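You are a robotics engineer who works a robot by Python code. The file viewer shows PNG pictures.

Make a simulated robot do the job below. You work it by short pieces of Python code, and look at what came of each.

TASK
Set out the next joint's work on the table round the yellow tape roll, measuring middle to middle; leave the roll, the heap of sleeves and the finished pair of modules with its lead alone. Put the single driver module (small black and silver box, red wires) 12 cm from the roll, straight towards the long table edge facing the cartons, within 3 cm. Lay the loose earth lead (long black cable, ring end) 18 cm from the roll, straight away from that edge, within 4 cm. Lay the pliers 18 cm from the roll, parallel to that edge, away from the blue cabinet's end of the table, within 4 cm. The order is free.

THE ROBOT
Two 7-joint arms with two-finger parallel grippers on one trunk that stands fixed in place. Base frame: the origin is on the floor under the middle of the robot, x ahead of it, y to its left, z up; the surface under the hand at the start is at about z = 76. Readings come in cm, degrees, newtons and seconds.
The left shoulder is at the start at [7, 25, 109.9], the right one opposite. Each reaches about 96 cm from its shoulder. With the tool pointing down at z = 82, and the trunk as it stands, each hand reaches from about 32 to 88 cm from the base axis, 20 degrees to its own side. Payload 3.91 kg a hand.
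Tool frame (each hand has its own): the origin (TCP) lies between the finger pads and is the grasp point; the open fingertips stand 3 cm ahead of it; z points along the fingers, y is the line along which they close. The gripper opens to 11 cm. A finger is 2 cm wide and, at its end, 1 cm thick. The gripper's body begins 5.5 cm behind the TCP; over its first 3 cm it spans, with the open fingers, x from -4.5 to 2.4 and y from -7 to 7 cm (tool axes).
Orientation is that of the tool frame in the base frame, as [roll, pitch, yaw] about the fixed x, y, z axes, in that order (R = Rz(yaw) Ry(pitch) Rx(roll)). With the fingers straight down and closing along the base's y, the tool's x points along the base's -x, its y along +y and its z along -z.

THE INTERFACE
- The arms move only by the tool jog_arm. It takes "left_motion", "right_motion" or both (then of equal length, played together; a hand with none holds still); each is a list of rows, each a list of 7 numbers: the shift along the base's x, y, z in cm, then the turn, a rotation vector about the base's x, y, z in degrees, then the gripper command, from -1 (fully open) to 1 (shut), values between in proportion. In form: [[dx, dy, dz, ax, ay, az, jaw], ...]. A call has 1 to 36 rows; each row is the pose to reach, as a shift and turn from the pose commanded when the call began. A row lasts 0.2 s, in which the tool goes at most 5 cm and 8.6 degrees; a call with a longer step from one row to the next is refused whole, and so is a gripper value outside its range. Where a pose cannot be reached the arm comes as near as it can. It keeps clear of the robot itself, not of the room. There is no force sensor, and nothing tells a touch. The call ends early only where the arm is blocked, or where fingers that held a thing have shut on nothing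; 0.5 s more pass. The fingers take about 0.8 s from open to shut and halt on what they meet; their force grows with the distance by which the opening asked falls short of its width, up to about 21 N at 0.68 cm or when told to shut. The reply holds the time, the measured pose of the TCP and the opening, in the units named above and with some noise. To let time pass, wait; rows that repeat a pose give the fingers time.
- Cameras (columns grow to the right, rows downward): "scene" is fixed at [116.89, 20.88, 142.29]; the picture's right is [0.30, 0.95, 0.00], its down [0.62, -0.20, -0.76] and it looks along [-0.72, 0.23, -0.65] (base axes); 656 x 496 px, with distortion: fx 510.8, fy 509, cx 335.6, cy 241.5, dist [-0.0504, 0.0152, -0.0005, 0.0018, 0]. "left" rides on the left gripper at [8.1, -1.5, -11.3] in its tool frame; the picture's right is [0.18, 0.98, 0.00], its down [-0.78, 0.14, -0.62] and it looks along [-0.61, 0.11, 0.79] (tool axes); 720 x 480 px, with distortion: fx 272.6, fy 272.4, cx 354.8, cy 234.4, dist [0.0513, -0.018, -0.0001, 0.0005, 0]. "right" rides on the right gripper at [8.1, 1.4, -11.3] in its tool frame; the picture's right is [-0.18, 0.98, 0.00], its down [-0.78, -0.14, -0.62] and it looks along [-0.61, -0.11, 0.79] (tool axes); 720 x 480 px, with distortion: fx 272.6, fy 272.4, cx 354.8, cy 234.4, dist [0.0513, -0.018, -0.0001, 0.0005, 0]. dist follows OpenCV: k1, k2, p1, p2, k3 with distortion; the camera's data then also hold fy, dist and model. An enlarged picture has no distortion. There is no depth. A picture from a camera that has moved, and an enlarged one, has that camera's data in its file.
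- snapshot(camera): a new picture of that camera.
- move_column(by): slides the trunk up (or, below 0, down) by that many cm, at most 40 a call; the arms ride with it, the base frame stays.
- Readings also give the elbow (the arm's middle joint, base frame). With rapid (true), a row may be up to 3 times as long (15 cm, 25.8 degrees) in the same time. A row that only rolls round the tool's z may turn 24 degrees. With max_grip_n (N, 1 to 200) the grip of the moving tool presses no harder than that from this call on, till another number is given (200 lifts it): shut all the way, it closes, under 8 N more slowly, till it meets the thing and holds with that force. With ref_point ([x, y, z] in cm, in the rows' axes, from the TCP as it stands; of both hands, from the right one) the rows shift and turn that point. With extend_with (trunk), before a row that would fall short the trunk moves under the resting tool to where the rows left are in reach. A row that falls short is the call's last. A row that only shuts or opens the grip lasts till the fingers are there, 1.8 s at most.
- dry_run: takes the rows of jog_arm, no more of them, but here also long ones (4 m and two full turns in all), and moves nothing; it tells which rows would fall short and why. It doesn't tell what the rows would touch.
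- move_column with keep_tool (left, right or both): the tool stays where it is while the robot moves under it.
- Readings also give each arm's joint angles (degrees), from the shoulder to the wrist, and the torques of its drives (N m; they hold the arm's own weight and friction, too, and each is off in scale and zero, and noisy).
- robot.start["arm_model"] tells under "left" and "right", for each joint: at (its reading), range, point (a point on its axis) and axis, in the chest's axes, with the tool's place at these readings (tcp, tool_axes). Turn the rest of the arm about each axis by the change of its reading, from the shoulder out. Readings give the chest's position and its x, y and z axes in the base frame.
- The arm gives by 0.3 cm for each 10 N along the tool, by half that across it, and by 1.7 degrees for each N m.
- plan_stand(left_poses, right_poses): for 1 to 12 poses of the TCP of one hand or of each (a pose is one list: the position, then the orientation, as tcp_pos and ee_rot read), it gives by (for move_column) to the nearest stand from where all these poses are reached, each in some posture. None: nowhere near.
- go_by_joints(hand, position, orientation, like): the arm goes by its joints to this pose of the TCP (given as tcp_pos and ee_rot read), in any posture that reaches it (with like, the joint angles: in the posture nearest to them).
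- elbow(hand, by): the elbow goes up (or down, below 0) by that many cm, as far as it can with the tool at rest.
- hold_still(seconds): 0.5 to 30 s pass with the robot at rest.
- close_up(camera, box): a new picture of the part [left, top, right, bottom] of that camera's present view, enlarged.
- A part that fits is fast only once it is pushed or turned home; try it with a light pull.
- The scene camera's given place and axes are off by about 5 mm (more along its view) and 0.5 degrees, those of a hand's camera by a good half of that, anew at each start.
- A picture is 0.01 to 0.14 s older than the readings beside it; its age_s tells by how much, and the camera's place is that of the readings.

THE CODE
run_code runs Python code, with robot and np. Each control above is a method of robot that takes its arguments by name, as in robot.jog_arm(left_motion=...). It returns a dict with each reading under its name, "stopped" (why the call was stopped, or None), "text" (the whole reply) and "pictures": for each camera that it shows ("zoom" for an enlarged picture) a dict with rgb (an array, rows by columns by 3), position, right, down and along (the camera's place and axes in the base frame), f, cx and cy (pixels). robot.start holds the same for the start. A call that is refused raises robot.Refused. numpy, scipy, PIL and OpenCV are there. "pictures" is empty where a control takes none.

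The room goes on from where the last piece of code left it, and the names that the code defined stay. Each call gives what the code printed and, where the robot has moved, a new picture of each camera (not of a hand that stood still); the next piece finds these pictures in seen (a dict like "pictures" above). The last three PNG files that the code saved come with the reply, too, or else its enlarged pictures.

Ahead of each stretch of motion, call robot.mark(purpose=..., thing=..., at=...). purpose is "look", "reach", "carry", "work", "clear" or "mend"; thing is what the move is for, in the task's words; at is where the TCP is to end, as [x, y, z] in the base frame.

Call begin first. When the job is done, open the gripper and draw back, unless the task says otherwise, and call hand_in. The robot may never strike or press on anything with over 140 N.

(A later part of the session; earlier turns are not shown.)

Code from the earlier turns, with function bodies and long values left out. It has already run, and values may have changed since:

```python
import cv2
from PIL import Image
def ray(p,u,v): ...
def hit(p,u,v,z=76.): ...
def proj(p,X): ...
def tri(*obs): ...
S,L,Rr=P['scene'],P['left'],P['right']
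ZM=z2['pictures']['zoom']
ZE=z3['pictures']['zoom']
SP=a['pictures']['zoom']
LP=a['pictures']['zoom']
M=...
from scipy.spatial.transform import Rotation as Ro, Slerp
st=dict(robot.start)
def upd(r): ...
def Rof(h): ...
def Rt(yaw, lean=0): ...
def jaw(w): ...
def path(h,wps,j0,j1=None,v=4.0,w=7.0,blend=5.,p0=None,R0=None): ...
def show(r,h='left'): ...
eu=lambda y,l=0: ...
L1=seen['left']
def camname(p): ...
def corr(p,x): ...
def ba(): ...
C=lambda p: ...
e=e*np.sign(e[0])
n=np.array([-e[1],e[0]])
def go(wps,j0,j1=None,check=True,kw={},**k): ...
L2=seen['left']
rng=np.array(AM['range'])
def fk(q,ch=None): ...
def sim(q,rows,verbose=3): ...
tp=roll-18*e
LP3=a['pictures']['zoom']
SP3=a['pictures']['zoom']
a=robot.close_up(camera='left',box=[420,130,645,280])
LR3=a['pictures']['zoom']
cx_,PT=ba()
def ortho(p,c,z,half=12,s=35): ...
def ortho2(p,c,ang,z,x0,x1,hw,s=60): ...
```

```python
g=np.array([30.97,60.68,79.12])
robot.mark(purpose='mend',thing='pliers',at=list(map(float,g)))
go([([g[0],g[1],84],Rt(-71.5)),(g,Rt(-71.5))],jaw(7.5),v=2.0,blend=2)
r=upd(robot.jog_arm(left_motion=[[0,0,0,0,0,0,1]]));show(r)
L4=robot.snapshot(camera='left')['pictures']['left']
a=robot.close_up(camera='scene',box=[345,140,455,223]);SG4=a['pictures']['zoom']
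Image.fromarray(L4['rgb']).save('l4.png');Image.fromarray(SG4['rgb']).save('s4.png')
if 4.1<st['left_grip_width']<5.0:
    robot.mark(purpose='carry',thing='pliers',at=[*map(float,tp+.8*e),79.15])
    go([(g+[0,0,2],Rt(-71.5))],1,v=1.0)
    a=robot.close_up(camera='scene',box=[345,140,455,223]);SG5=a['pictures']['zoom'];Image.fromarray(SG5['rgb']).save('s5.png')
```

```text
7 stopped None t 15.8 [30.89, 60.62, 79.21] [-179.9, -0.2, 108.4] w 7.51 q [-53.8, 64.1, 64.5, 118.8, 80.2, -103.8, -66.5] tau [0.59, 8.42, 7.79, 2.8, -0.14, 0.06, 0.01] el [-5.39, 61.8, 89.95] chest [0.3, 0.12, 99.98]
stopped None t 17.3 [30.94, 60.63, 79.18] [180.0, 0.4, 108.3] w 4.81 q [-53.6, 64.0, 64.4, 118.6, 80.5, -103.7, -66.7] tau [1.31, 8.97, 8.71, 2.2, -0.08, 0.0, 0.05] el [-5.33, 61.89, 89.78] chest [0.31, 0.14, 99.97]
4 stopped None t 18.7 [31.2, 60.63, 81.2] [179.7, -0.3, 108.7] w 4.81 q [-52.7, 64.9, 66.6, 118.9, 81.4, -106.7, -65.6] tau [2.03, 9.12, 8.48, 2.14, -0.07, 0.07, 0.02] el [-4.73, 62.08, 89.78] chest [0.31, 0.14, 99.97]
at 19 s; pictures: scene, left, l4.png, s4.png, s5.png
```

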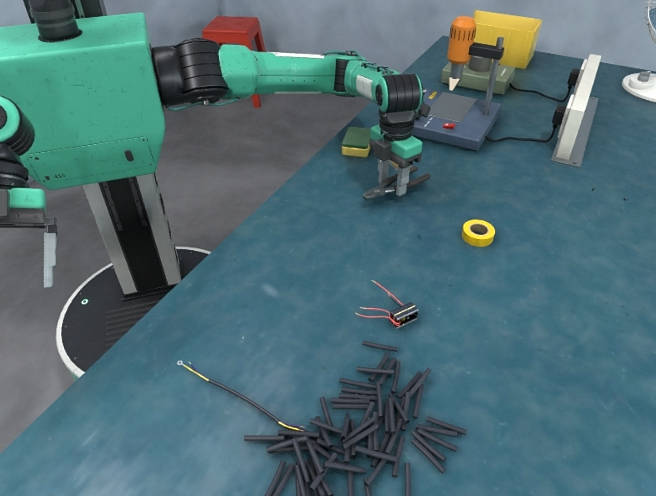

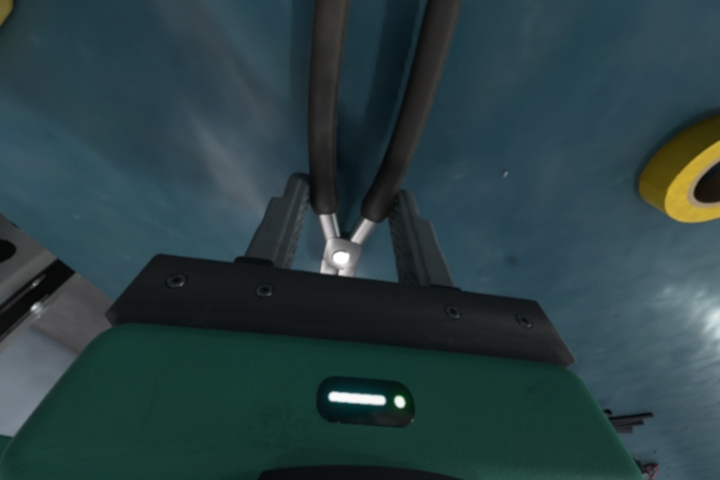

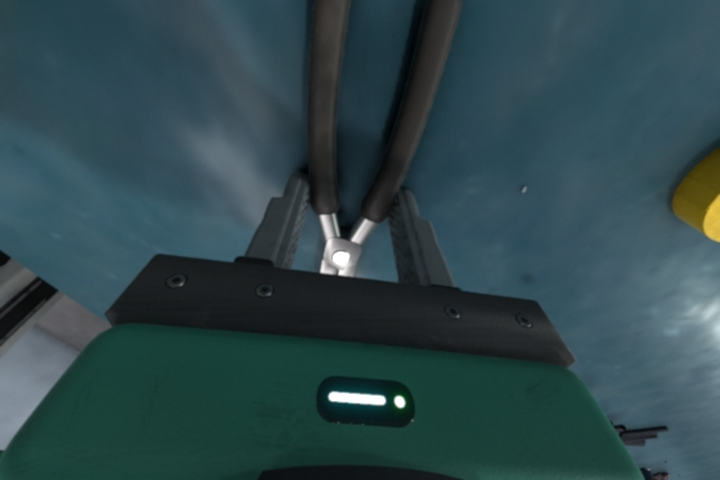

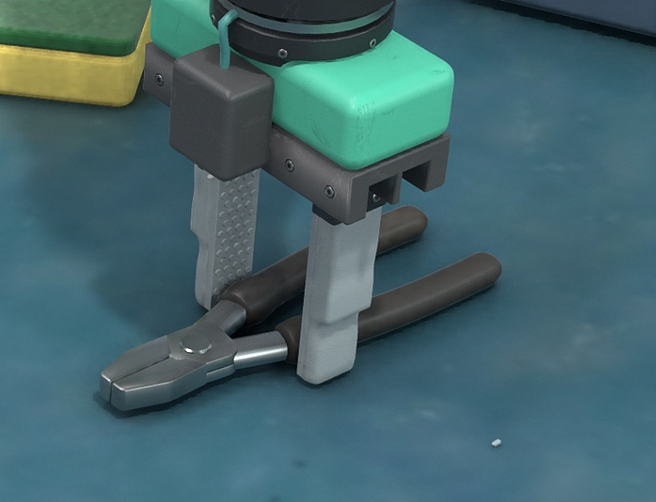

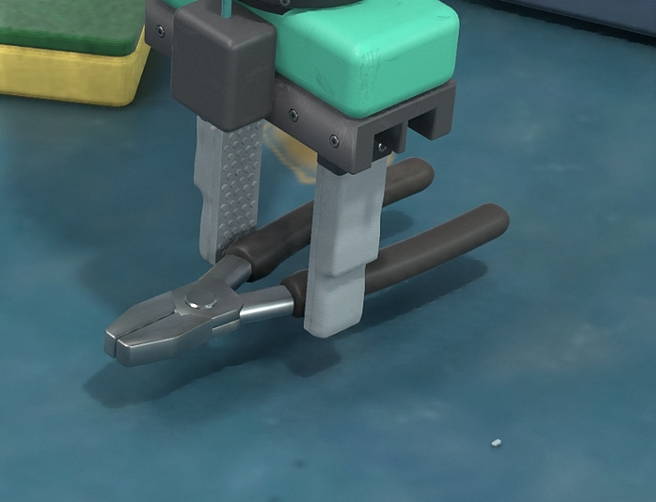

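```python
roll=PT['roll'][:2];tp=roll-18*e;t=tp+.8*e
robot.mark(purpose='carry',thing='pliers',at=[*map(float,t),79.15])
go([([*t,81.4],Rt(-45.2)),([*t,79.15],Rt(-45.2))],1,v=2.2,blend=3)
a=robot.close_up(camera='scene',box=[420,150,560,256]);SG6=a['pictures']['zoom']
```

```text
14 stopped None t 21.9 [37.05, 84.32, 79.22] [-179.7, 0.2, 134.7] w 4.81 q [-46.5, 82.5, 52.5, 67.4, 83.3, -93.3, -73.7] tau [6.93, 14.01, 8.64, 1.81, 0.04, -0.03, 0.0] el [5.08, 65.02, 96.35] chest [0.35, 0.19, 100.01]
at 22 s; pictures: scene, left, 083_zoom.png
```

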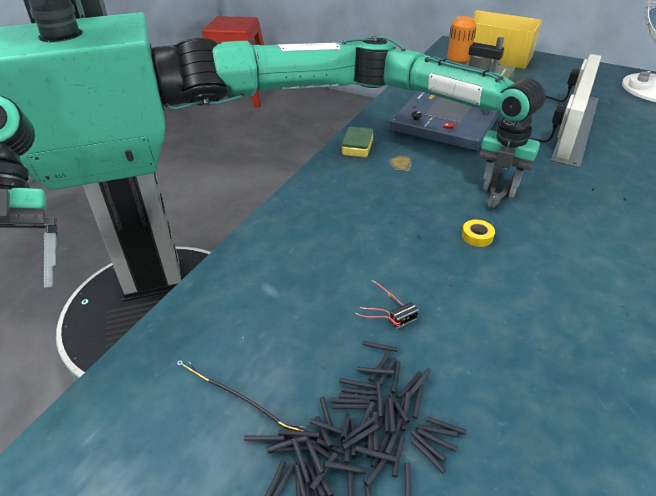

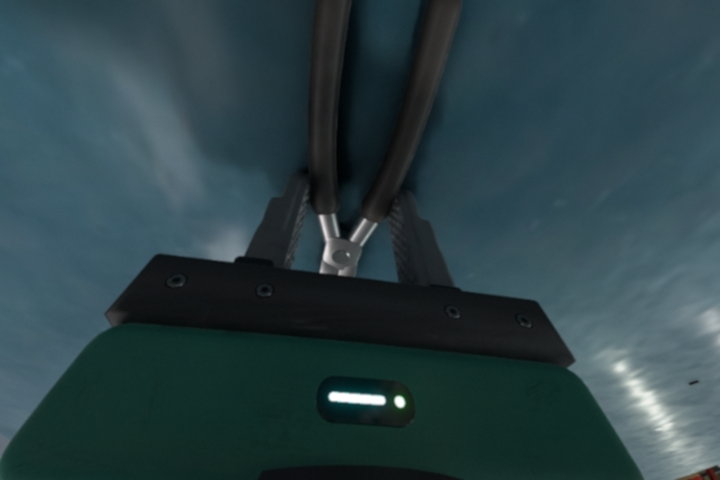

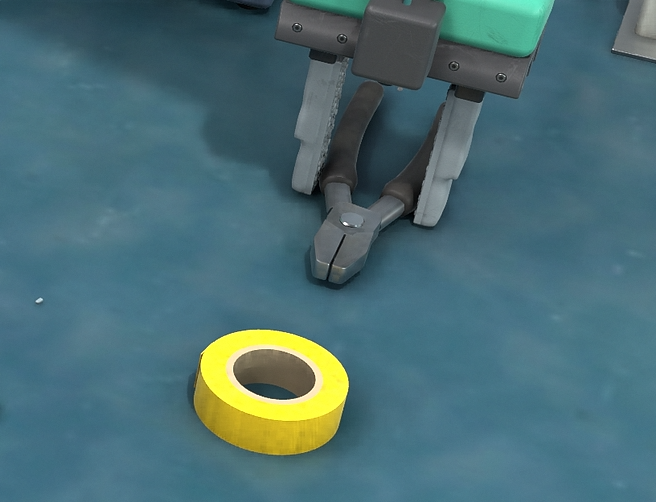

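```python
robot.mark(purpose='clear',thing='pliers',at=[38,82.5,90])
r=upd(robot.jog_arm(left_motion=[[0,0,0,0,0,0,jaw(7.2)]]))
p=np.array(st['left_tcp_pos'])
go([(p+[0,0,6],Rt(-45.2)),([38,82.5,90],Rt(-42))],jaw(7.2),v=3.5,blend=2)
def ik(q,pt,R_):
    q=np.array(q,float)
    for it in range(200):
        p,R,ps,ax=fk(q);J=np.vstack([np.cross(ax,p-ps).T/100,ax.T])
        er=np.r_[(np.array(pt)-p)/100,Ro.from_matrix(R_.as_matrix()@R.T).as_rotvec()]
        J[:,0]=0
        q=np.clip(q+.5*np.degrees(J.T@np.linalg.solve(J@J.T+1e-5*np.eye(6),er)),rng[:,0],rng[:,1])
    return q
mc=np.mean([PT[f'mod_c{i}'] for i in(1,2,3,4)],0);print('module',mc)
pre=[63.2,48.4,87]
for j1 in(85,105):
    qt=ik([j1,68,-100,94,88,-70,41],pre,Rt(12.5,15));print('QT',qt)
    q0=np.array(st['left_joint angles'])
    for s in np.linspace(0,1,7):
        p,R,ps,ax=fk(q0+(qt-q0)*s);print(' ',p,'el',ps[3],'z',R[:,2])
    print('modT');q=sim(qt,path('left',[([64.5,48.7,79.6],Rt(12.5,15)),([64.5,48.7,86],Rt(12.5,15)),([57.5,80,86],Rt(45,15)),([57.5,80,79.6],Rt(45,15))],1,p0=pre,R0=Rt(12.5,15)),5)
    print('lead');q=sim(q,path('left',[([57.5,80,90],Rt(45,15)),([72,20,90],Rt(42)),([72,20,79.2],Rt(42))],1,p0=[57.5,80,79.6],R0=Rt(45,15)),7)
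    print('leadT');q=sim(q,path('left',[([72,20,86],Rt(42)),([36.5,59.3,86],Rt(100)),([36.5,59.3,79.2],Rt(100))],1,p0=[72,20,79.2],R0=Rt(42)),5)
```

```text
6 stopped None t 24.0 [37.86, 82.59, 90.06] [179.9, -0.4, 138.1] w 7.18 q [-38.9, 85.4, 60.1, 69.3, 78.4, -108.1, -68.1] tau [6.8, 15.55, 7.73, 3.05, 0.06, 0.02, 0.07] el [6.81, 64.92, 98.02] chest [0.35, 0.16, 100.01]
module [65.2  48.87 78.5 ]
QT [ 85.    66.82 -75.94  92.2   79.48 -87.69  36.95]
  [37.67 82.36 90.79] el [ 6.84 64.96 98.4 ] z [ 0.    0.01 -1.  ]
  [40.06 79.84 86.53] el [ 7.21 64.75 95.74] z [ 0.03 -0.01 -1.  ]
  [44.51 75.33 82.88] el [ 9.23 64.34 93.29] z [ 0.06 -0.04 -1.  ]
  [50.23 69.01 80.99] el [12.7  63.72 91.9 ] z [ 0.1  -0.06 -0.99]
  [55.96 61.61 81.34] el [17.01 62.92 92.25] z [ 0.14 -0.06 -0.99]
  [60.49 54.29 83.61] el [21.26 61.97 94.71] z [ 0.19 -0.02 -0.98]
  [63.2 48.4 87. ] el [24.49 60.96 99.2 ] z [ 0.25  0.06 -0.97]
modT
0 [63.47 48.46 85.48] el [24.54 60.92 98.79] q [ 84.  67. -77.  92.  79. -86.  37.] err 0.0
5 [62.09 59.48 86.  ] el [21.21 62.37 99.23] q [ 84.  72. -76.  83.  79. -86.  34.] err 0.0
10 [57.89 78.26 85.47] el [19.48 62.99 99.51] q [ 84.  75. -76.  59.  77. -84.  27.] err 0.0
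13 [57.5 80.  79.6] el [19.56 62.92 98.16] q [ 79.  74. -78.  56.  80. -76.  27.] err 0.0
lead
0 [57.5  80.   81.19] el [19.56 62.94 98.54] q [ 80.  74. -77.  56.  79. -78.  27.] err 0.0
7 [62.22 60.46 90.  ] el [ 23.89  61.26 100.33] q [ 89.  68. -75.  76.  78. -97.  51.] err 0.0
14 [68.76 33.41 90.  ] el [ 37.14  51.3  100.29] q [  89.   44.  -75.   79.   83. -103.   76.] err 0.0
21 [72.  20.  79.2] el [42.69 42.5  95.46] q [ 82.  29. -78.  70.  81. -95.  83.] err 0.0
leadT
0 [72.  20.  80.8] el [42.78 42.5  96.21] q [ 83.  29. -78.  71.  81. -96.  83.] err 0.0
5 [61.62 31.49 86.  ] el [33.68 54.71 97.73] q [  83.   51.  -74.   95.   87. -102.  102.] err 0.0
10 [48.25 46.29 86.  ] el [16.18 63.92 99.22] q [ 80.  79. -71. 111.  92. -99. 113.] err 0.0
15 [36.5  59.3  82.62] el [ -0.21  64.27 102.4 ] q [ 76. 104. -77. 114.  93. -89. 111.] err 0.0
17 [36.5 59.3 79.2] el [  0.04  64.31 102.46] q [ 74. 103. -81. 114.  91. -83. 111.] err 0.0
QT [ 105.     66.93 -102.52   92.19   86.89  -79.32   37.95]
  [37.67 82.36 90.79] el [ 6.84 64.96 98.4 ] z [ 0.    0.01 -1.  ]
  [40.92 79.27 85.8 ] el [ 7.52 64.74 95.63] z [ 0.04 -0.03 -1.  ]
  [46.39 73.74 81.81] el [10.12 64.29 93.33] z [ 0.08 -0.07 -0.99]
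  [52.78 66.3  80.15] el [14.18 63.63 92.62] z [ 0.12 -0.1  -0.99]
  [58.37 58.33 81.02] el [18.7  62.79 94.23] z [ 0.16 -0.09 -0.98]
  [61.95 51.75 83.62] el [22.38 61.88 98.32] z [ 0.21 -0.04 -0.98]
  [63.2 48.4 87. ] el [ 23.96  60.97 104.35] z [ 0.25  0.06 -0.97]
modT
0 [63.47 48.46 85.48] el [ 24.17  60.92 103.97] q [ 104.   67. -103.   92.   86.  -78.   38.] err 0.0
5 [62.09 59.48 86.  ] el [ 20.87  62.37 103.37] q [ 105.   72. -103.   83.   86.  -79.   35.] err 0.0
10 [57.89 78.26 85.47] el [ 19.23  62.99 102.73] q [ 104.   75. -104.   59.   86.  -78.   28.] err 0.0
13 [57.5 80.  79.6] el [ 19.74  62.89 101.35] q [  97.   74. -106.   56.   89.  -71.   28.] err 0.0
lead
0 [57.5  80.   81.19] el [ 19.63  62.91 101.73] q [  99.   74. -105.   56.   89.  -73.   28.] err 0.0
7 [62.22 60.46 90.  ] el [ 23.12  61.28 104.95] q [ 108.   68. -103.   76.   88.  -89.   52.] err 0.0
14 [68.76 33.41 90.  ] el [ 36.1   51.49 107.32] q [ 104.   44. -100.   79.   97.  -91.   76.] err 0.0
21 [72.  20.  79.2] el [ 42.9   42.51 102.58] q [  94.   29. -101.   70.   97.  -83.   83.] err 0.0
leadT
0 [72.  20.  80.8] el [ 42.82  42.56 103.33] q [  95.   29. -101.   71.   97.  -84.   83.] err 0.0
5 [61.62 31.49 86.  ] el [ 32.93  54.92 105.8 ] q [ 103.   51. -101.   95.   98.  -88.  101.] err 0.0
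10 [48.25 46.29 86.  ] el [ 15.77  63.94 102.57] q [ 108.   80. -102.  111.   95.  -94.  112.] err 0.0
15 [36.5  59.3  82.62] el [ 0.03 64.29 97.4 ] q [ 108.  104. -103.  114.   88.  -97.  111.] err 0.0
17 [36.5 59.3 79.2] el [-0.21 64.25 97.45] q [ 106.  104. -106.  114.   86.  -91.  111.] err 0.0
at 24 s; pictures: scene, left
```

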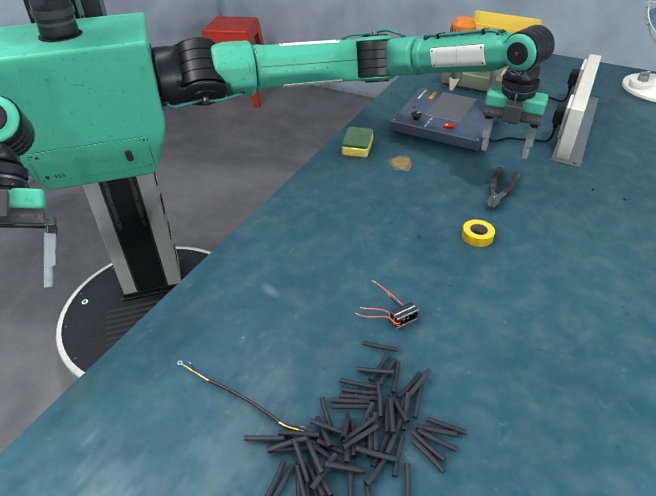

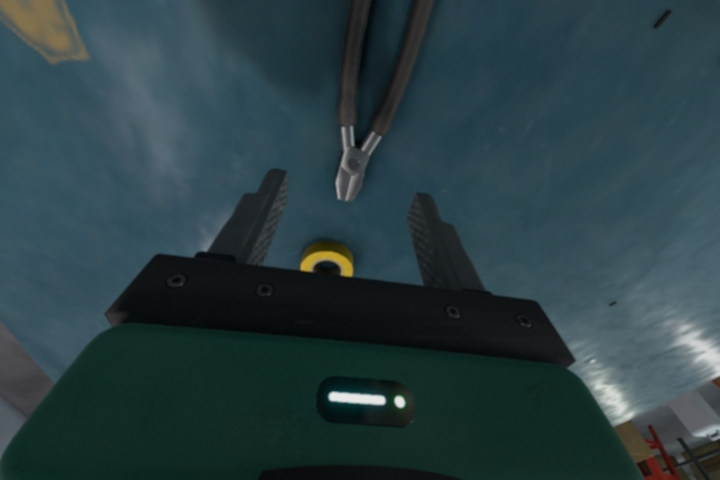

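```python
L5=seen['left']
pre=[60.2,47.8,96]
qt=ik([92,68,-80,94,80,-95,37],pre,Rt(12.5,15));print(qt)
q0=np.array(st['left_joint angles'])
zz=[fk(q0+(qt-q0)*s)[0][2] for s in np.linspace(0,1,11)];print(np.array(zz))
robot.mark(purpose='reach',thing='single driver module',at=[64.65,48.75,79.6])
r=upd(robot.go_by_joints(hand='left',position=pre,orientation=[float(x) for x in eu(12.5,15)],like=[float(x) for x in qt]));show(r)
L6=robot.snapshot(camera='left')['pictures']['left']
u=proj(C(L6),mc)[0]
a=robot.close_up(camera='left',box=[int(u[0]-95),int(u[1]-80),int(u[0]+70),int(u[1]+30)]);LM6=a['pictures']['zoom']
```

```text
[ 92.    67.77 -71.58  95.11  83.1  -98.59  38.05]
[90.79 89.01 87.33 86.03 85.38 85.51 86.47 88.18 90.47 93.15 96.  ]
stopped None t 29.6 [60.25, 47.84, 96.08] [-179.9, 14.9, -167.6] w 7.18 q [89.7, 67.6, -67.4, 95.7, 82.3, -100.5, 38.2] tau [17.57, 0.22, 8.51, -0.17, -0.21, 0.34, 0.04] el [24.16, 60.97, 100.48] chest [0.43, 0.17, 99.92]
at 30 s; pictures: scene, left, 091_zoom.png
```

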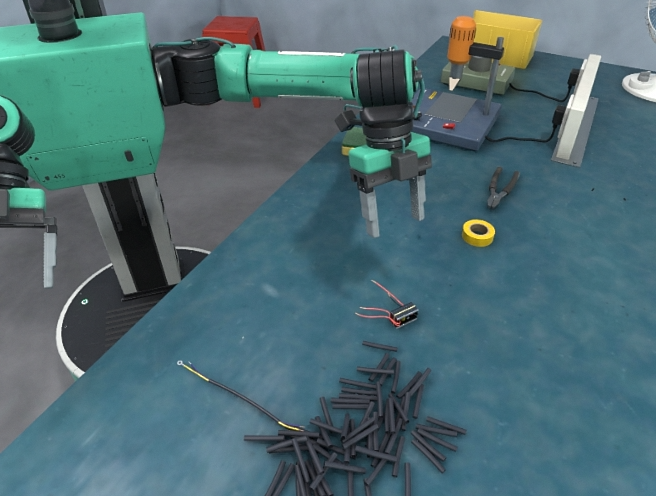

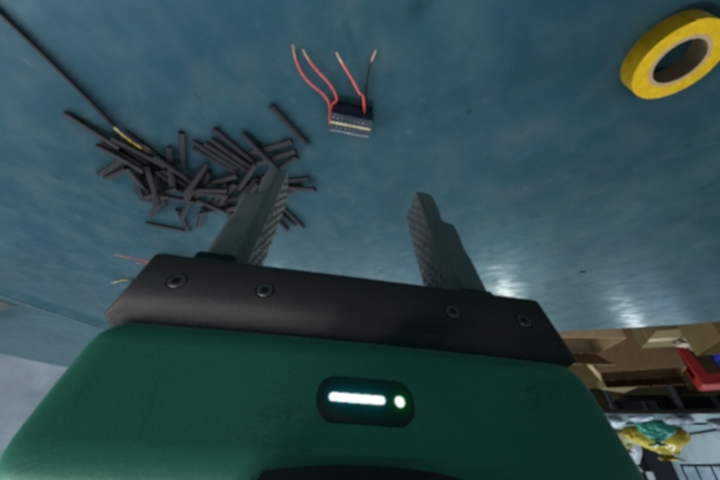

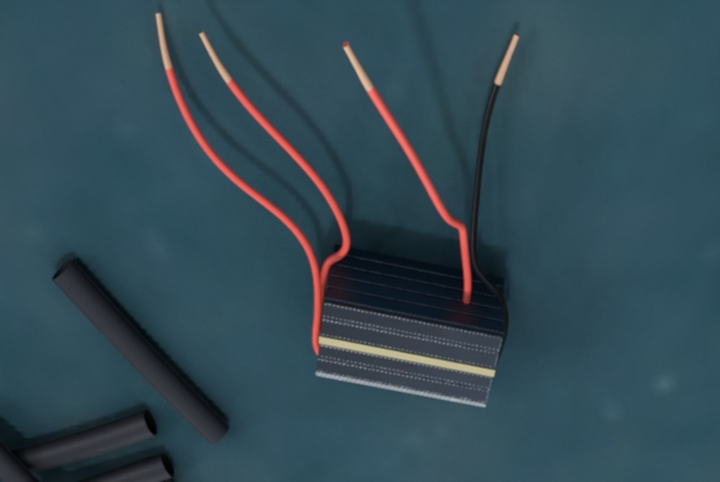

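```python
for k,uv in dict(mod_t1=(158,13),mod_t2=(201,33),mod_t3=(346,44),mod_t4=(517,35),mod_c1=(324,301),mod_c2=(503,335),mod_c3=(485,407),mod_c4=(316,375)).items():
    print(k,proj(C(LM6),PT[k])[0],uv);M[k].append((LM6,*uv))
cx_,PT=ba()
for k,v in PT.items():print(k,v)
mc=np.mean([PT[f'mod_c{i}'] for i in(1,2,3,4)],0);d=PT['mod_c2']+PT['mod_c3']-PT['mod_c1']-PT['mod_c4'];print(mc,np.degrees(np.arctan2(d[1],d[0])))
Image.fromarray(np.hstack([ortho2(LM6,mc,12.5,77.1,-8,5,8,45),ortho2(ZM,mc,12.5,77.1,-8,5,8,45)])).save('o1.png')
print('pliers tip,pivot',hit(C(L5),345,200,77.3),hit(C(L5),353.5,164,77.36))
```

```text
mod_t1 [163.63   6.34] (158, 13)
mod_t2 [207.15  25.21] (201, 33)
mod_t3 [354.98  35.54] (346, 44)
mod_t4 [524.35  27.9 ] (517, 35)
mod_c1 [330.17 293.63] (324, 301)
mod_c2 [510.3  327.01] (503, 335)
mod_c3 [492.97 399.8 ] (485, 407)
mod_c4 [321.13 368.37] (316, 375)
cost 11.025855191740906 [[-0.38 -0.24  0.97  0.33 -0.1   0.15]
 [ 0.18 -0.14  0.06 -0.14  0.07  0.25]
 [-0.27  0.02  0.09 -0.26 -0.31 -0.24]]
ring [62.83 12.06 76.27]
bluetip [63.14 13.46 76.31]
sheath0 [67.64 16.06 76.61]
mod_t1 [61.49 41.55 76.37]
mod_t2 [61.2  42.51 77.07]
mod_t3 [58.85 45.2  80.77]
mod_t4 [58.88 48.58 76.43]
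mod_c1 [64.8  46.52 78.55]
mod_c2 [63.9  50.63 78.54]
mod_c3 [65.79 51.04 78.57]
mod_c4 [66.66 46.92 78.57]
pivot [28.54 46.29 77.33]
ptip [29.34 42.41 77.38]
roll [49.4  71.97 77.86]
notch [28.82 45.11 77.32]
sheath1 [77.72 24.56 76.93]
ytip [80.07 27.46 76.86]
btip [79.53 27.76 76.84]
speck [39.45 65.83 76.07]
pivot3 [32.01 57.38 77.31]
[65.29 48.78 78.56] 102.13514677511131
pliers tip,pivot [42.59 78.76 77.3 ] [39.78 81.53 77.36]
at 30 s; pictures: o1.png
```

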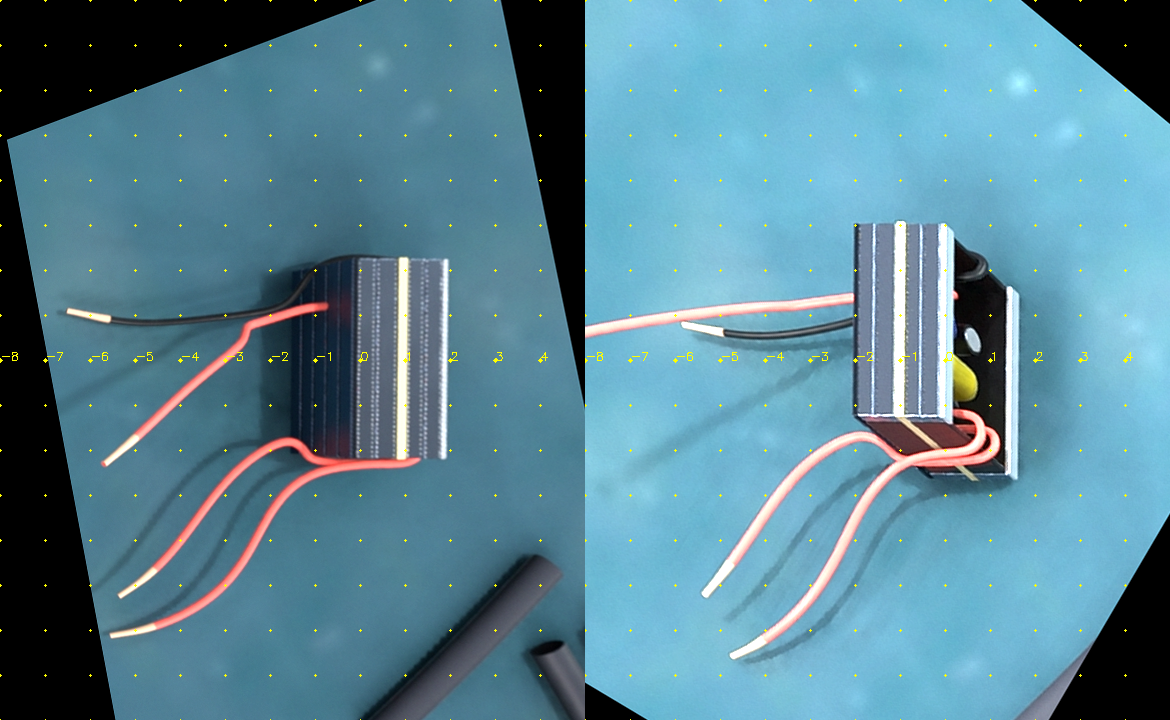

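```python
ym=12.2
dv=lambda a:np.array([np.cos(np.radians(a)),np.sin(np.radians(a))])
g=np.r_[mc[:2]-0.55*dv(ym),79.5]
robot.mark(purpose='reach',thing='single driver module',at=list(map(float,g)))
go([(g,Rt(ym,15))],jaw(7.2),jaw(6.6),v=3.0)
r=upd(robot.jog_arm(left_motion=[[0,0,0,0,0,0,1]],max_grip_n=12));show(r)
gm=np.array(st['left_tcp_pos'])
a=robot.close_up(camera='scene',box=[345,265,445,345]);SG7=a['pictures']['zoom']
```

```text
8 stopped None t 31.6 [64.66, 48.73, 79.43] [179.8, 14.9, -167.5] w 6.59 q [76.1, 65.4, -73.7, 90.3, 75.1, -81.6, 36.6] tau [19.03, 3.03, 9.25, 1.65, -0.28, 0.34, 0.06] el [25.08, 60.28, 95.77] chest [0.38, 0.09, 99.91]
stopped None t 36.8 [64.7, 48.72, 79.45] [179.8, 15.0, -167.5] w 4.27 q [76.1, 65.4, -73.6, 90.3, 75.0, -81.6, 36.7] tau [19.87, 2.61, 9.1, 1.34, -0.23, 0.24, 0.05] el [25.08, 60.28, 95.77] chest [0.38, 0.09, 99.91]
at 37 s; pictures: scene, left, 096_zoom.png
```

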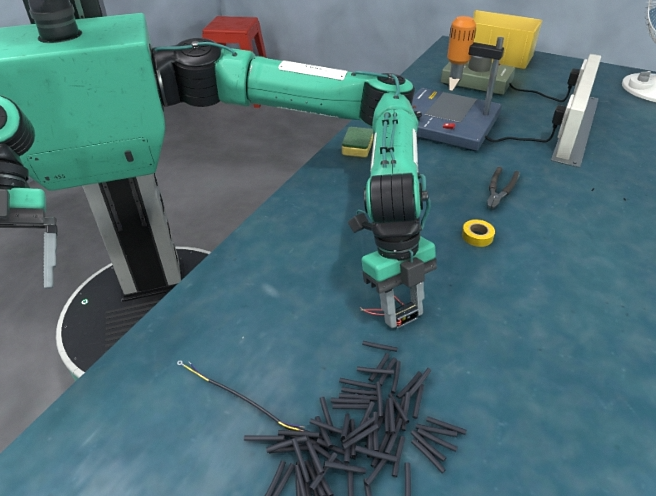

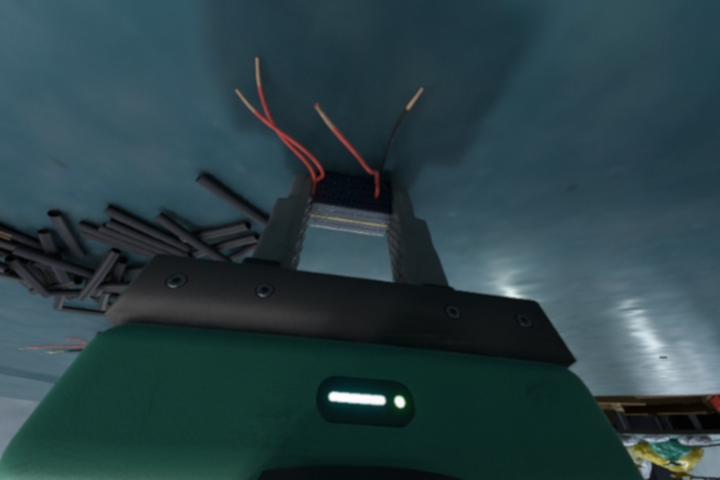

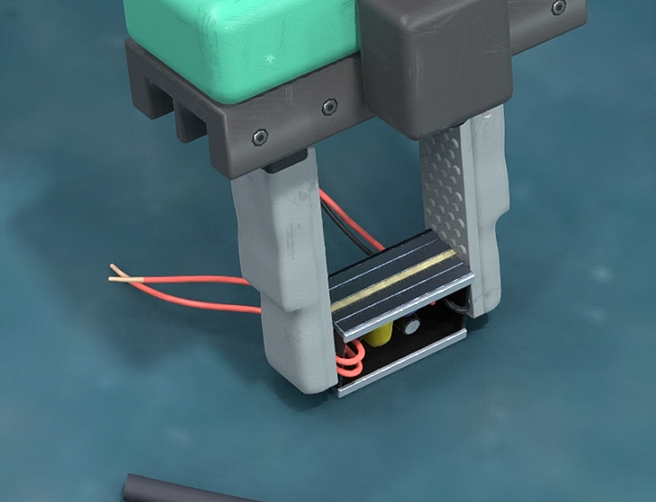

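```python
roll=PT['roll'][:2];tm=roll+12*n;y2=35
t=tm+0.5*dv(60)-0.58*dv(y2)
robot.mark(purpose='carry',thing='single driver module',at=[*map(float,t),79.45])
go([([gm[0],gm[1],84],Rt(ym,15)),([*t,84],Rt(y2,15)),([*t,79.45],Rt(y2,15))],1,v=2.8,blend=4)
a=robot.close_up(camera='scene',box=[450,190,600,303]);SG8=a['pictures']['zoom']
```

```text
17 stopped None t 40.8 [57.76, 80.44, 79.37] [-179.9, 14.8, -145.3] w 4.31 q [74.7, 74.4, -70.2, 55.2, 80.2, -77.2, 15.0] tau [15.62, 5.3, 7.31, 1.73, -0.08, 0.33, 0.12] el [19.45, 63.14, 96.98] chest [0.34, 0.27, 99.83]
at 41 s; pictures: scene, left, 100_zoom.png
```

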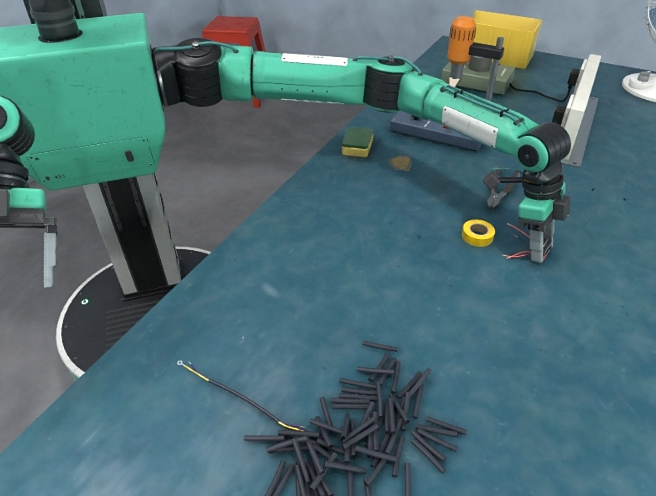

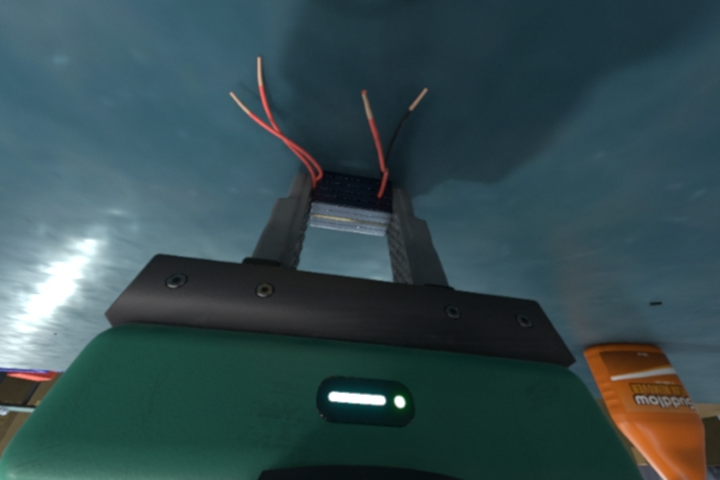

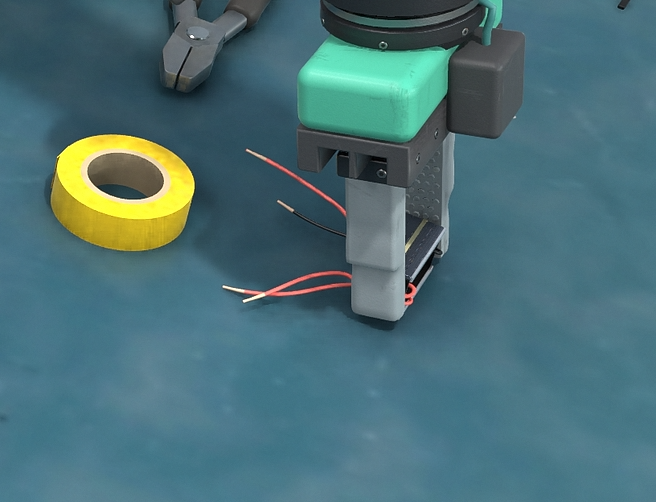

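```python
p=np.array(st['left_tcp_pos'])
robot.mark(purpose='clear',thing='single driver module',at=[float(p[0]),float(p[1]),85.0])
r=upd(robot.jog_arm(left_motion=[[0,0,0,0,0,0,jaw(6.4)]]))
rows=path('left',[([p[0],p[1],90],Rt(y2,15)),([70.5,26,89],Rt(42,0)),([71.9,20.2,85],Rt(42,0))],jaw(6.4),v=4.2,blend=4.5)
for i,row in enumerate(rows): row[6]=float(np.interp(i,[7,12],[jaw(6.4),jaw(3.5)]))
tx=robot.dry_run(left_motion=rows)['text'];print(tx)
if 'every row' in tx:
    robot.mark(purpose='reach',thing='loose earth lead',at=[71.9,20.2,79.2])
    r=upd(robot.jog_arm(left_motion=rows));show(r)
a=robot.close_up(camera='scene',box=[450,190,600,303]);SG9=a['pictures']['zoom']
a=robot.close_up(camera='scene',box=[165,330,335,458]);SG10=a['pictures']['zoom']
a=robot.close_up(camera='left',box=[160,0,580,280]);LE7=a['pictures']['zoom']
```

```text
every row is in reach
stopped None t 46.5 [71.92, 20.02, 85.29] [-179.7, 0.0, -137.7] w 3.5 q [84.7, 28.7, -73.2, 71.8, 80.8, -101.5, 83.7] tau [28.67, 0.37, 8.24, 1.93, -0.01, 0.06, 0.02] el [42.8, 42.74, 97.33] chest [0.48, 0.1, 99.89]
at 47 s; pictures: scene, left, 105_zoom.png, 106_zoom.png, 107_zoom.png
```

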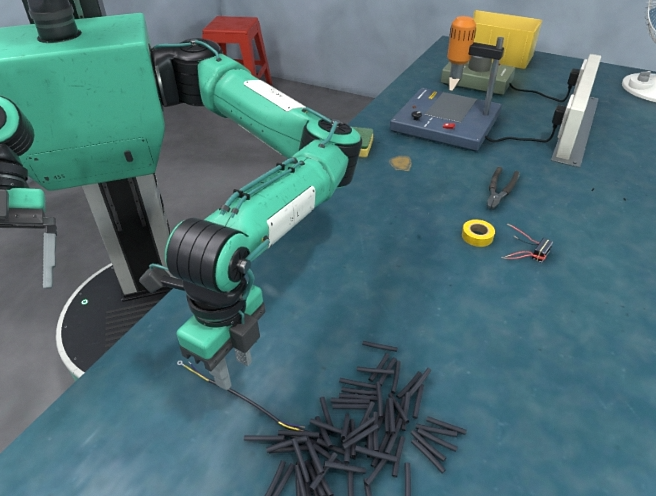

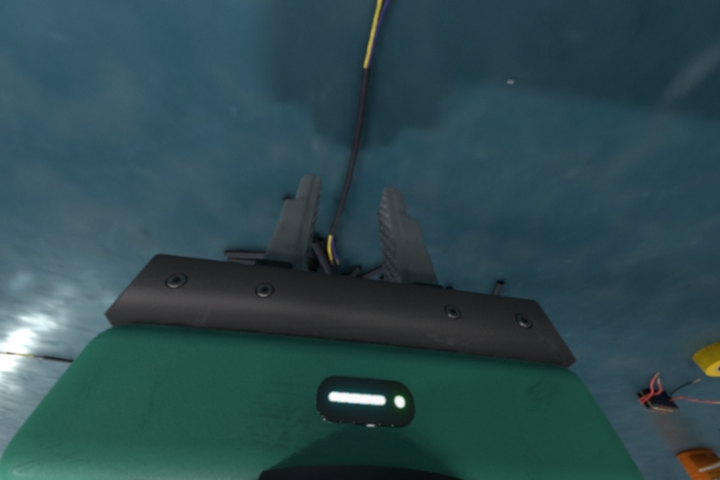

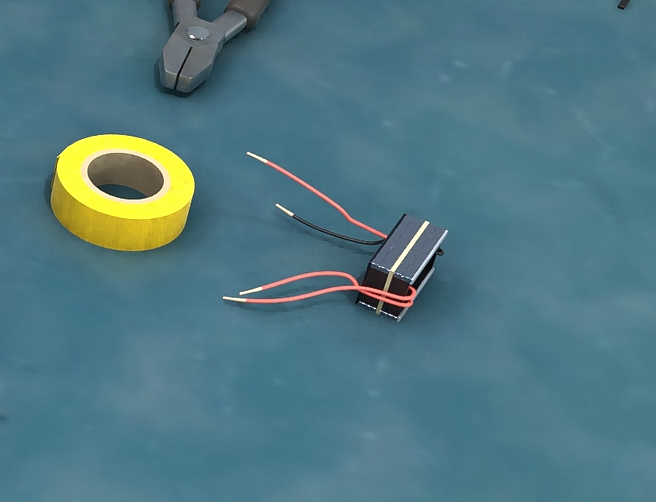

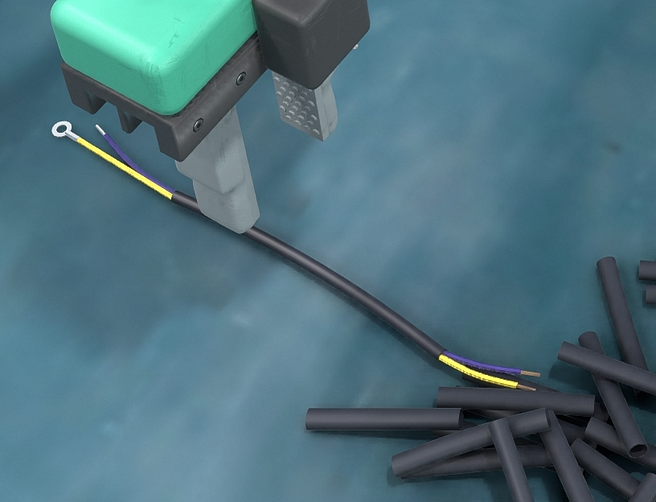

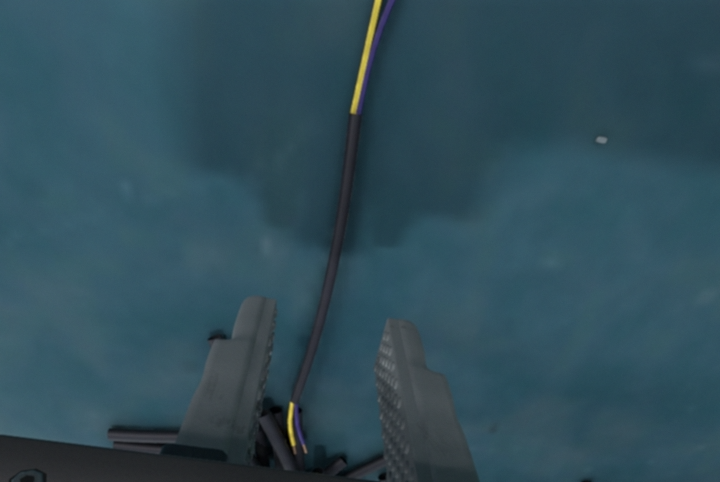

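```python
M['sheath0'].append((LE7,355.5,114));M['sheath1'].append((LE7,294.5,403))
M['speck2']=[(LE7,601.5,140),(S,242.7,337.3),(Rr,465,101)]
cx_,PT=ba()
for k in('ring','sheath0','sheath1','ytip','speck','speck2','roll'):print(k,PT[k])
for z in(76.3,76.6,76.9):
    print(z,[hit(C(LE7),*q,z) for q in[(346,190),(339,240),(327,290)]],[hit(C(SG10),*q,z) for q in[(270,241),(310,264),(350,289)]])
Image.fromarray(np.vstack([ortho2(LE7,(71.9,20.2),42,76.6,-13,13,3,45),ortho2(ZE,(71.9,20.2),42,76.6,-13,13,3,45)])).save('o1.png')
```

```text
cost 12.639591298302335 [[-0.29  0.03  0.9   0.45 -0.13  0.08]
 [ 0.24 -0.16  0.09 -0.21  0.04  0.14]
 [-0.24  0.04  0.22 -0.35 -0.24 -0.35]]
ring [62.99 12.09 76.23]
sheath0 [67.8  16.09 76.58]
sheath1 [77.89 24.6  76.92]
ytip [80.21 27.5  76.82]
speck [39.47 65.85 76.06]
speck2 [61.   22.37 76.33]
roll [49.41 72.01 77.82]
76.3 [array([69.66, 17.99, 76.3 ]), array([71.08, 19.4 , 76.3 ]), array([72.89, 20.88, 76.3 ])] [array([70.84, 19.35, 76.3 ]), array([72.31, 20.65, 76.3 ]), array([73.84, 21.91, 76.3 ])]
76.6 [array([69.62, 17.92, 76.6 ]), array([71.02, 19.32, 76.6 ]), array([72.79, 20.77, 76.6 ])] [array([71.05, 19.36, 76.6 ]), array([72.51, 20.65, 76.6 ]), array([74.04, 21.9 , 76.6 ])]
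76.9 [array([69.57, 17.86, 76.9 ]), array([70.96, 19.23, 76.9 ]), array([72.7 , 20.67, 76.9 ])] [array([71.25, 19.36, 76.9 ]), array([72.72, 20.65, 76.9 ]), array([74.23, 21.9 , 76.9 ])]
at 47 s; pictures: o1.png
```

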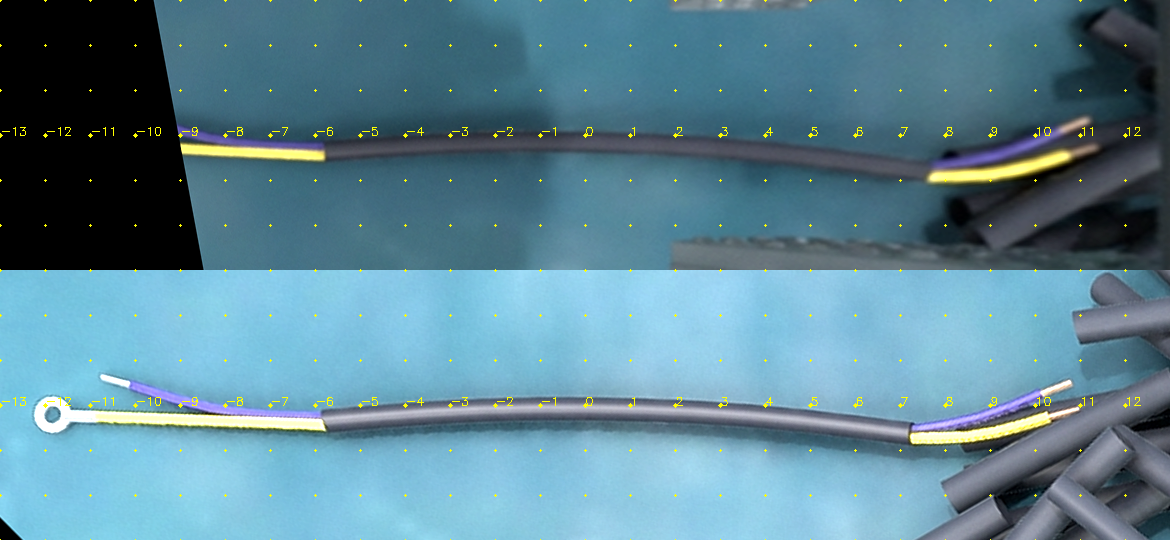

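```python
g=np.array([71.95,20.1,79.15])
robot.mark(purpose='reach',thing='loose earth lead',at=list(map(float,g)))
go([(g,Rt(41))],jaw(3.5),jaw(2.4),v=2.0)
r=upd(robot.jog_arm(left_motion=[[0,0,0,0,0,0,1]],max_grip_n=200));show(r)
gl=np.array(st['left_tcp_pos'])
a=robot.close_up(camera='scene',box=[165,330,335,458])
tl=roll-18*n
if st['left_grip_width']>0.12:
    robot.mark(purpose='carry',thing='loose earth lead',at=[*map(float,tl),79.15])
    go([(gl+[0,0,3.5],Rt(41))],1,v=1.3)
a=robot.close_up(camera='scene',box=[165,330,335,458]);SG11=a['pictures']['zoom']
a=robot.close_up(camera='left',box=[270,110,430,220])
```

```text
6 stopped None t 48.0 [71.96, 20.34, 78.86] [179.9, 0.2, -139.0] w 2.4 q [79.7, 29.2, -74.2, 72.0, 77.7, -97.2, 81.8] tau [27.81, 0.79, 7.64, 2.6, -0.07, -0.02, 0.07] el [42.33, 42.87, 94.02] chest [0.46, 0.09, 99.89]
stopped None t 48.6 [71.91, 20.33, 78.87] [180.0, 0.2, -139.0] w 0.41 q [79.7, 29.2, -74.1, 72.1, 77.7, -97.2, 81.9] tau [27.73, -0.2, 6.98, 1.99, -0.04, 0.0, 0.02] el [42.33, 42.87, 94.02] chest [0.44, 0.09, 99.89]
5 stopped None t 49.9 [71.91, 20.3, 82.55] [-179.8, -0.4, -139.0] w 0.4 q [82.8, 29.1, -74.1, 71.9, 80.3, -99.4, 82.0] tau [28.86, 0.36, 8.25, 2.4, 0.0, -0.06, 0.06] el [42.64, 43.02, 95.9] chest [0.31, -0.03, 99.81]
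at 50 s; pictures: scene, left, 112_zoom.png, 115_zoom.png, 116_zoom.png
```

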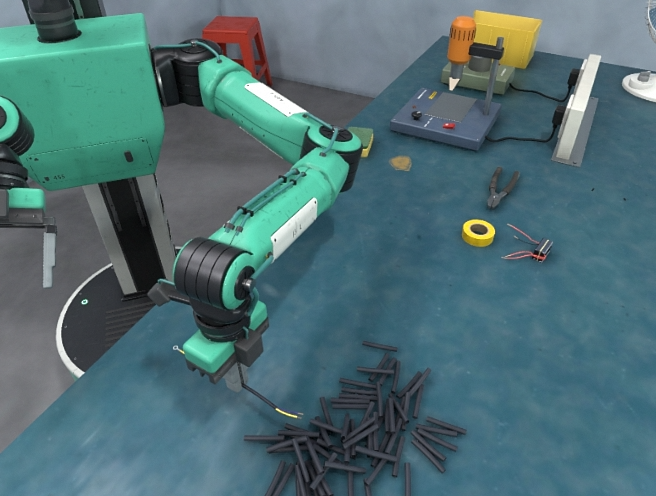

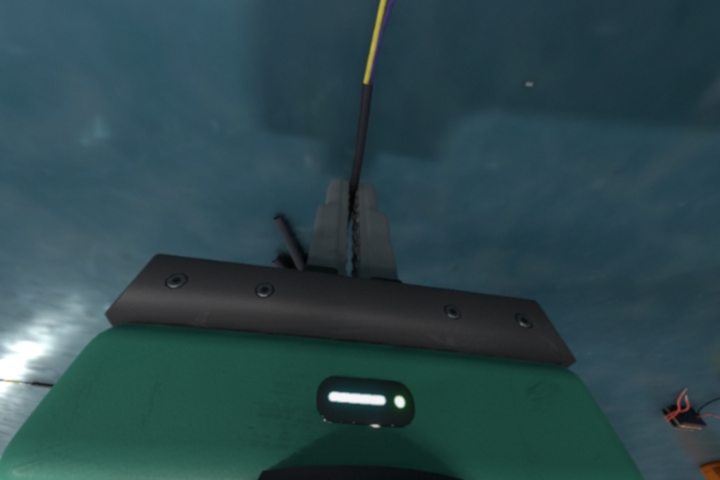

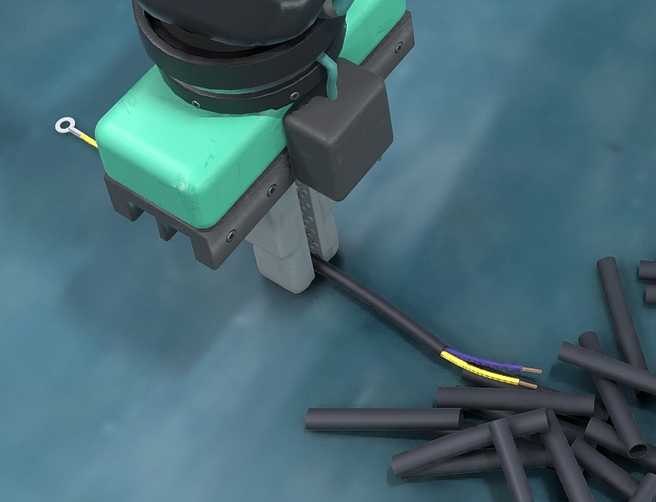

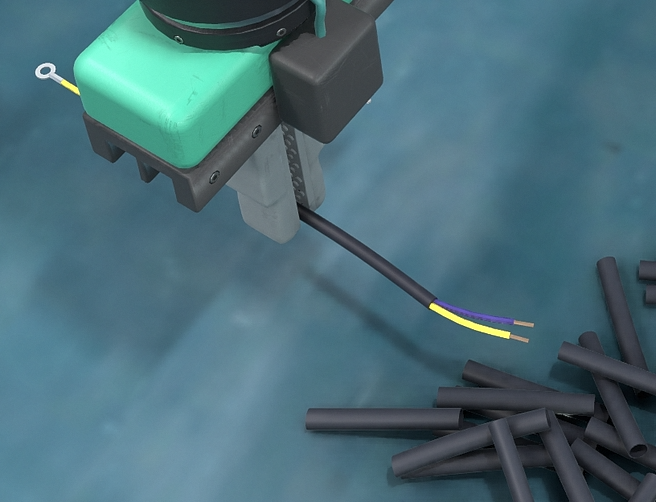

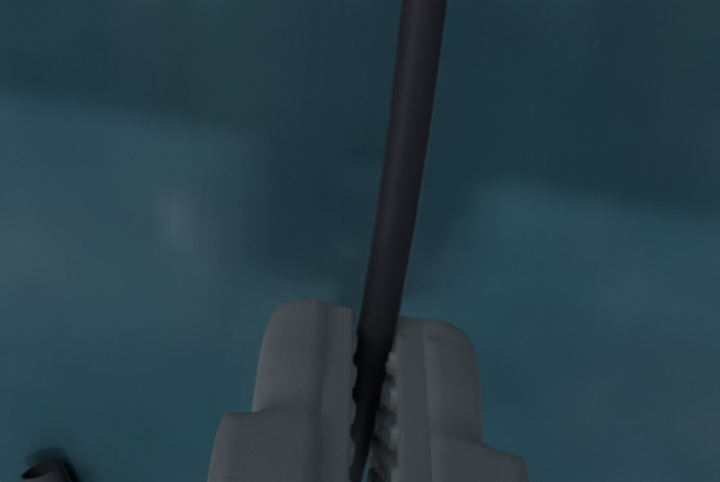

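```python
roll=PT['roll'][:2];tl=roll-18*n;y3=130;t=tl+.3*dv(y3)
robot.mark(purpose='carry',thing='loose earth lead',at=[*map(float,t),79.05])
go([([68,24,85],Rt(47)),([*t,84.5],Rt(y3)),([*t,79.05],Rt(y3))],1,v=3.2,w=6,blend=4)
a=robot.close_up(camera='scene',box=[320,150,480,271]);SG12=a['pictures']['zoom']
```

```text
21 stopped None t 54.5 [36.47, 59.73, 79.01] [179.5, 0.3, -50.0] w 0.4 q [68.3, 104.0, -75.4, 113.9, 92.2, -82.4, 140.4] tau [2.49, 5.82, 7.65, -0.18, -0.15, -0.08, 0.11] el [-0.14, 64.08, 103.59] chest [0.21, 0.12, 99.85]
at 55 s; pictures: scene, left, 120_zoom.png
```

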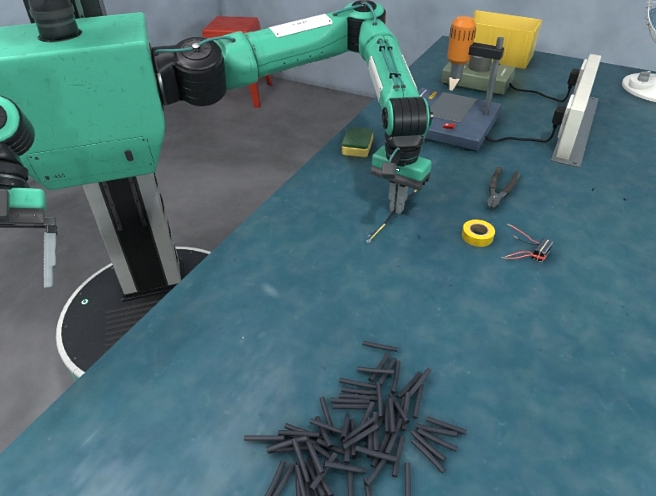

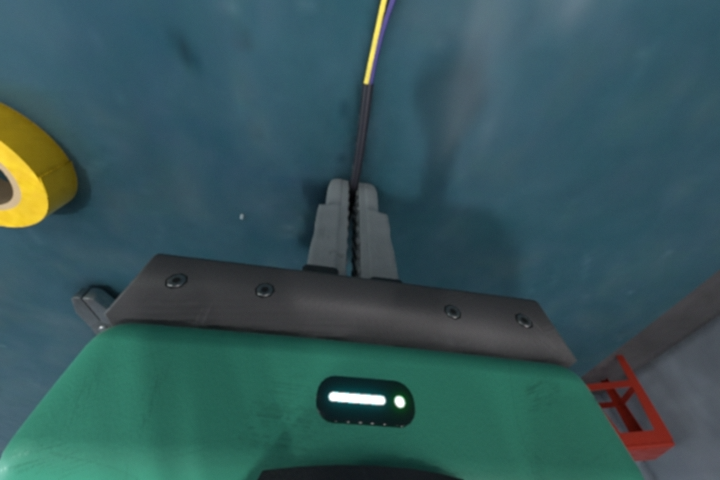

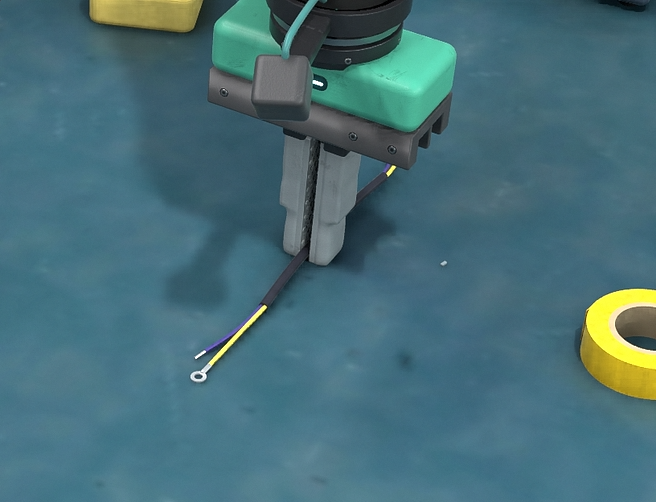

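```python
p=np.array(st['left_tcp_pos'])
robot.mark(purpose='clear',thing='loose earth lead',at=[36.5,55.0,94.0])
r=upd(robot.jog_arm(left_motion=[[0,0,0,0,0,0,jaw(3)]]))
go([(p+[0,0,7],Rt(y3)),([36.5,55,94],Rt(y3))],jaw(3),-1,v=3.5,blend=3)
a=robot.close_up(camera='scene',box=[340,160,460,251]);F1=a['pictures']['zoom']
a=robot.close_up(camera='scene',box=[435,158,585,271]);F2=a['pictures']['zoom']
SE=robot.snapshot(camera='scene')['pictures']['scene']
Image.fromarray(F1['rgb']).save('f1.png');Image.fromarray(F2['rgb']).save('f2.png')
Image.fromarray(np.clip(np.abs(SE['rgb'].astype(int)-S['rgb'])*3,0,255).astype(np.uint8)).save('diff.png')
```

```text
7 stopped None t 57.7 [36.45, 54.88, 93.64] [180.0, 0.1, -50.0] w 10.97 q [77.1, 99.9, -57.7, 117.1, 101.0, -106.2, 149.5] tau [4.25, 2.83, 8.07, -1.69, -0.09, -0.02, 0.09] el [2.03, 64.6, 102.36] chest [0.24, 0.14, 99.88]
at 58 s; pictures: scene, left, f1.png, f2.png, diff.png
```

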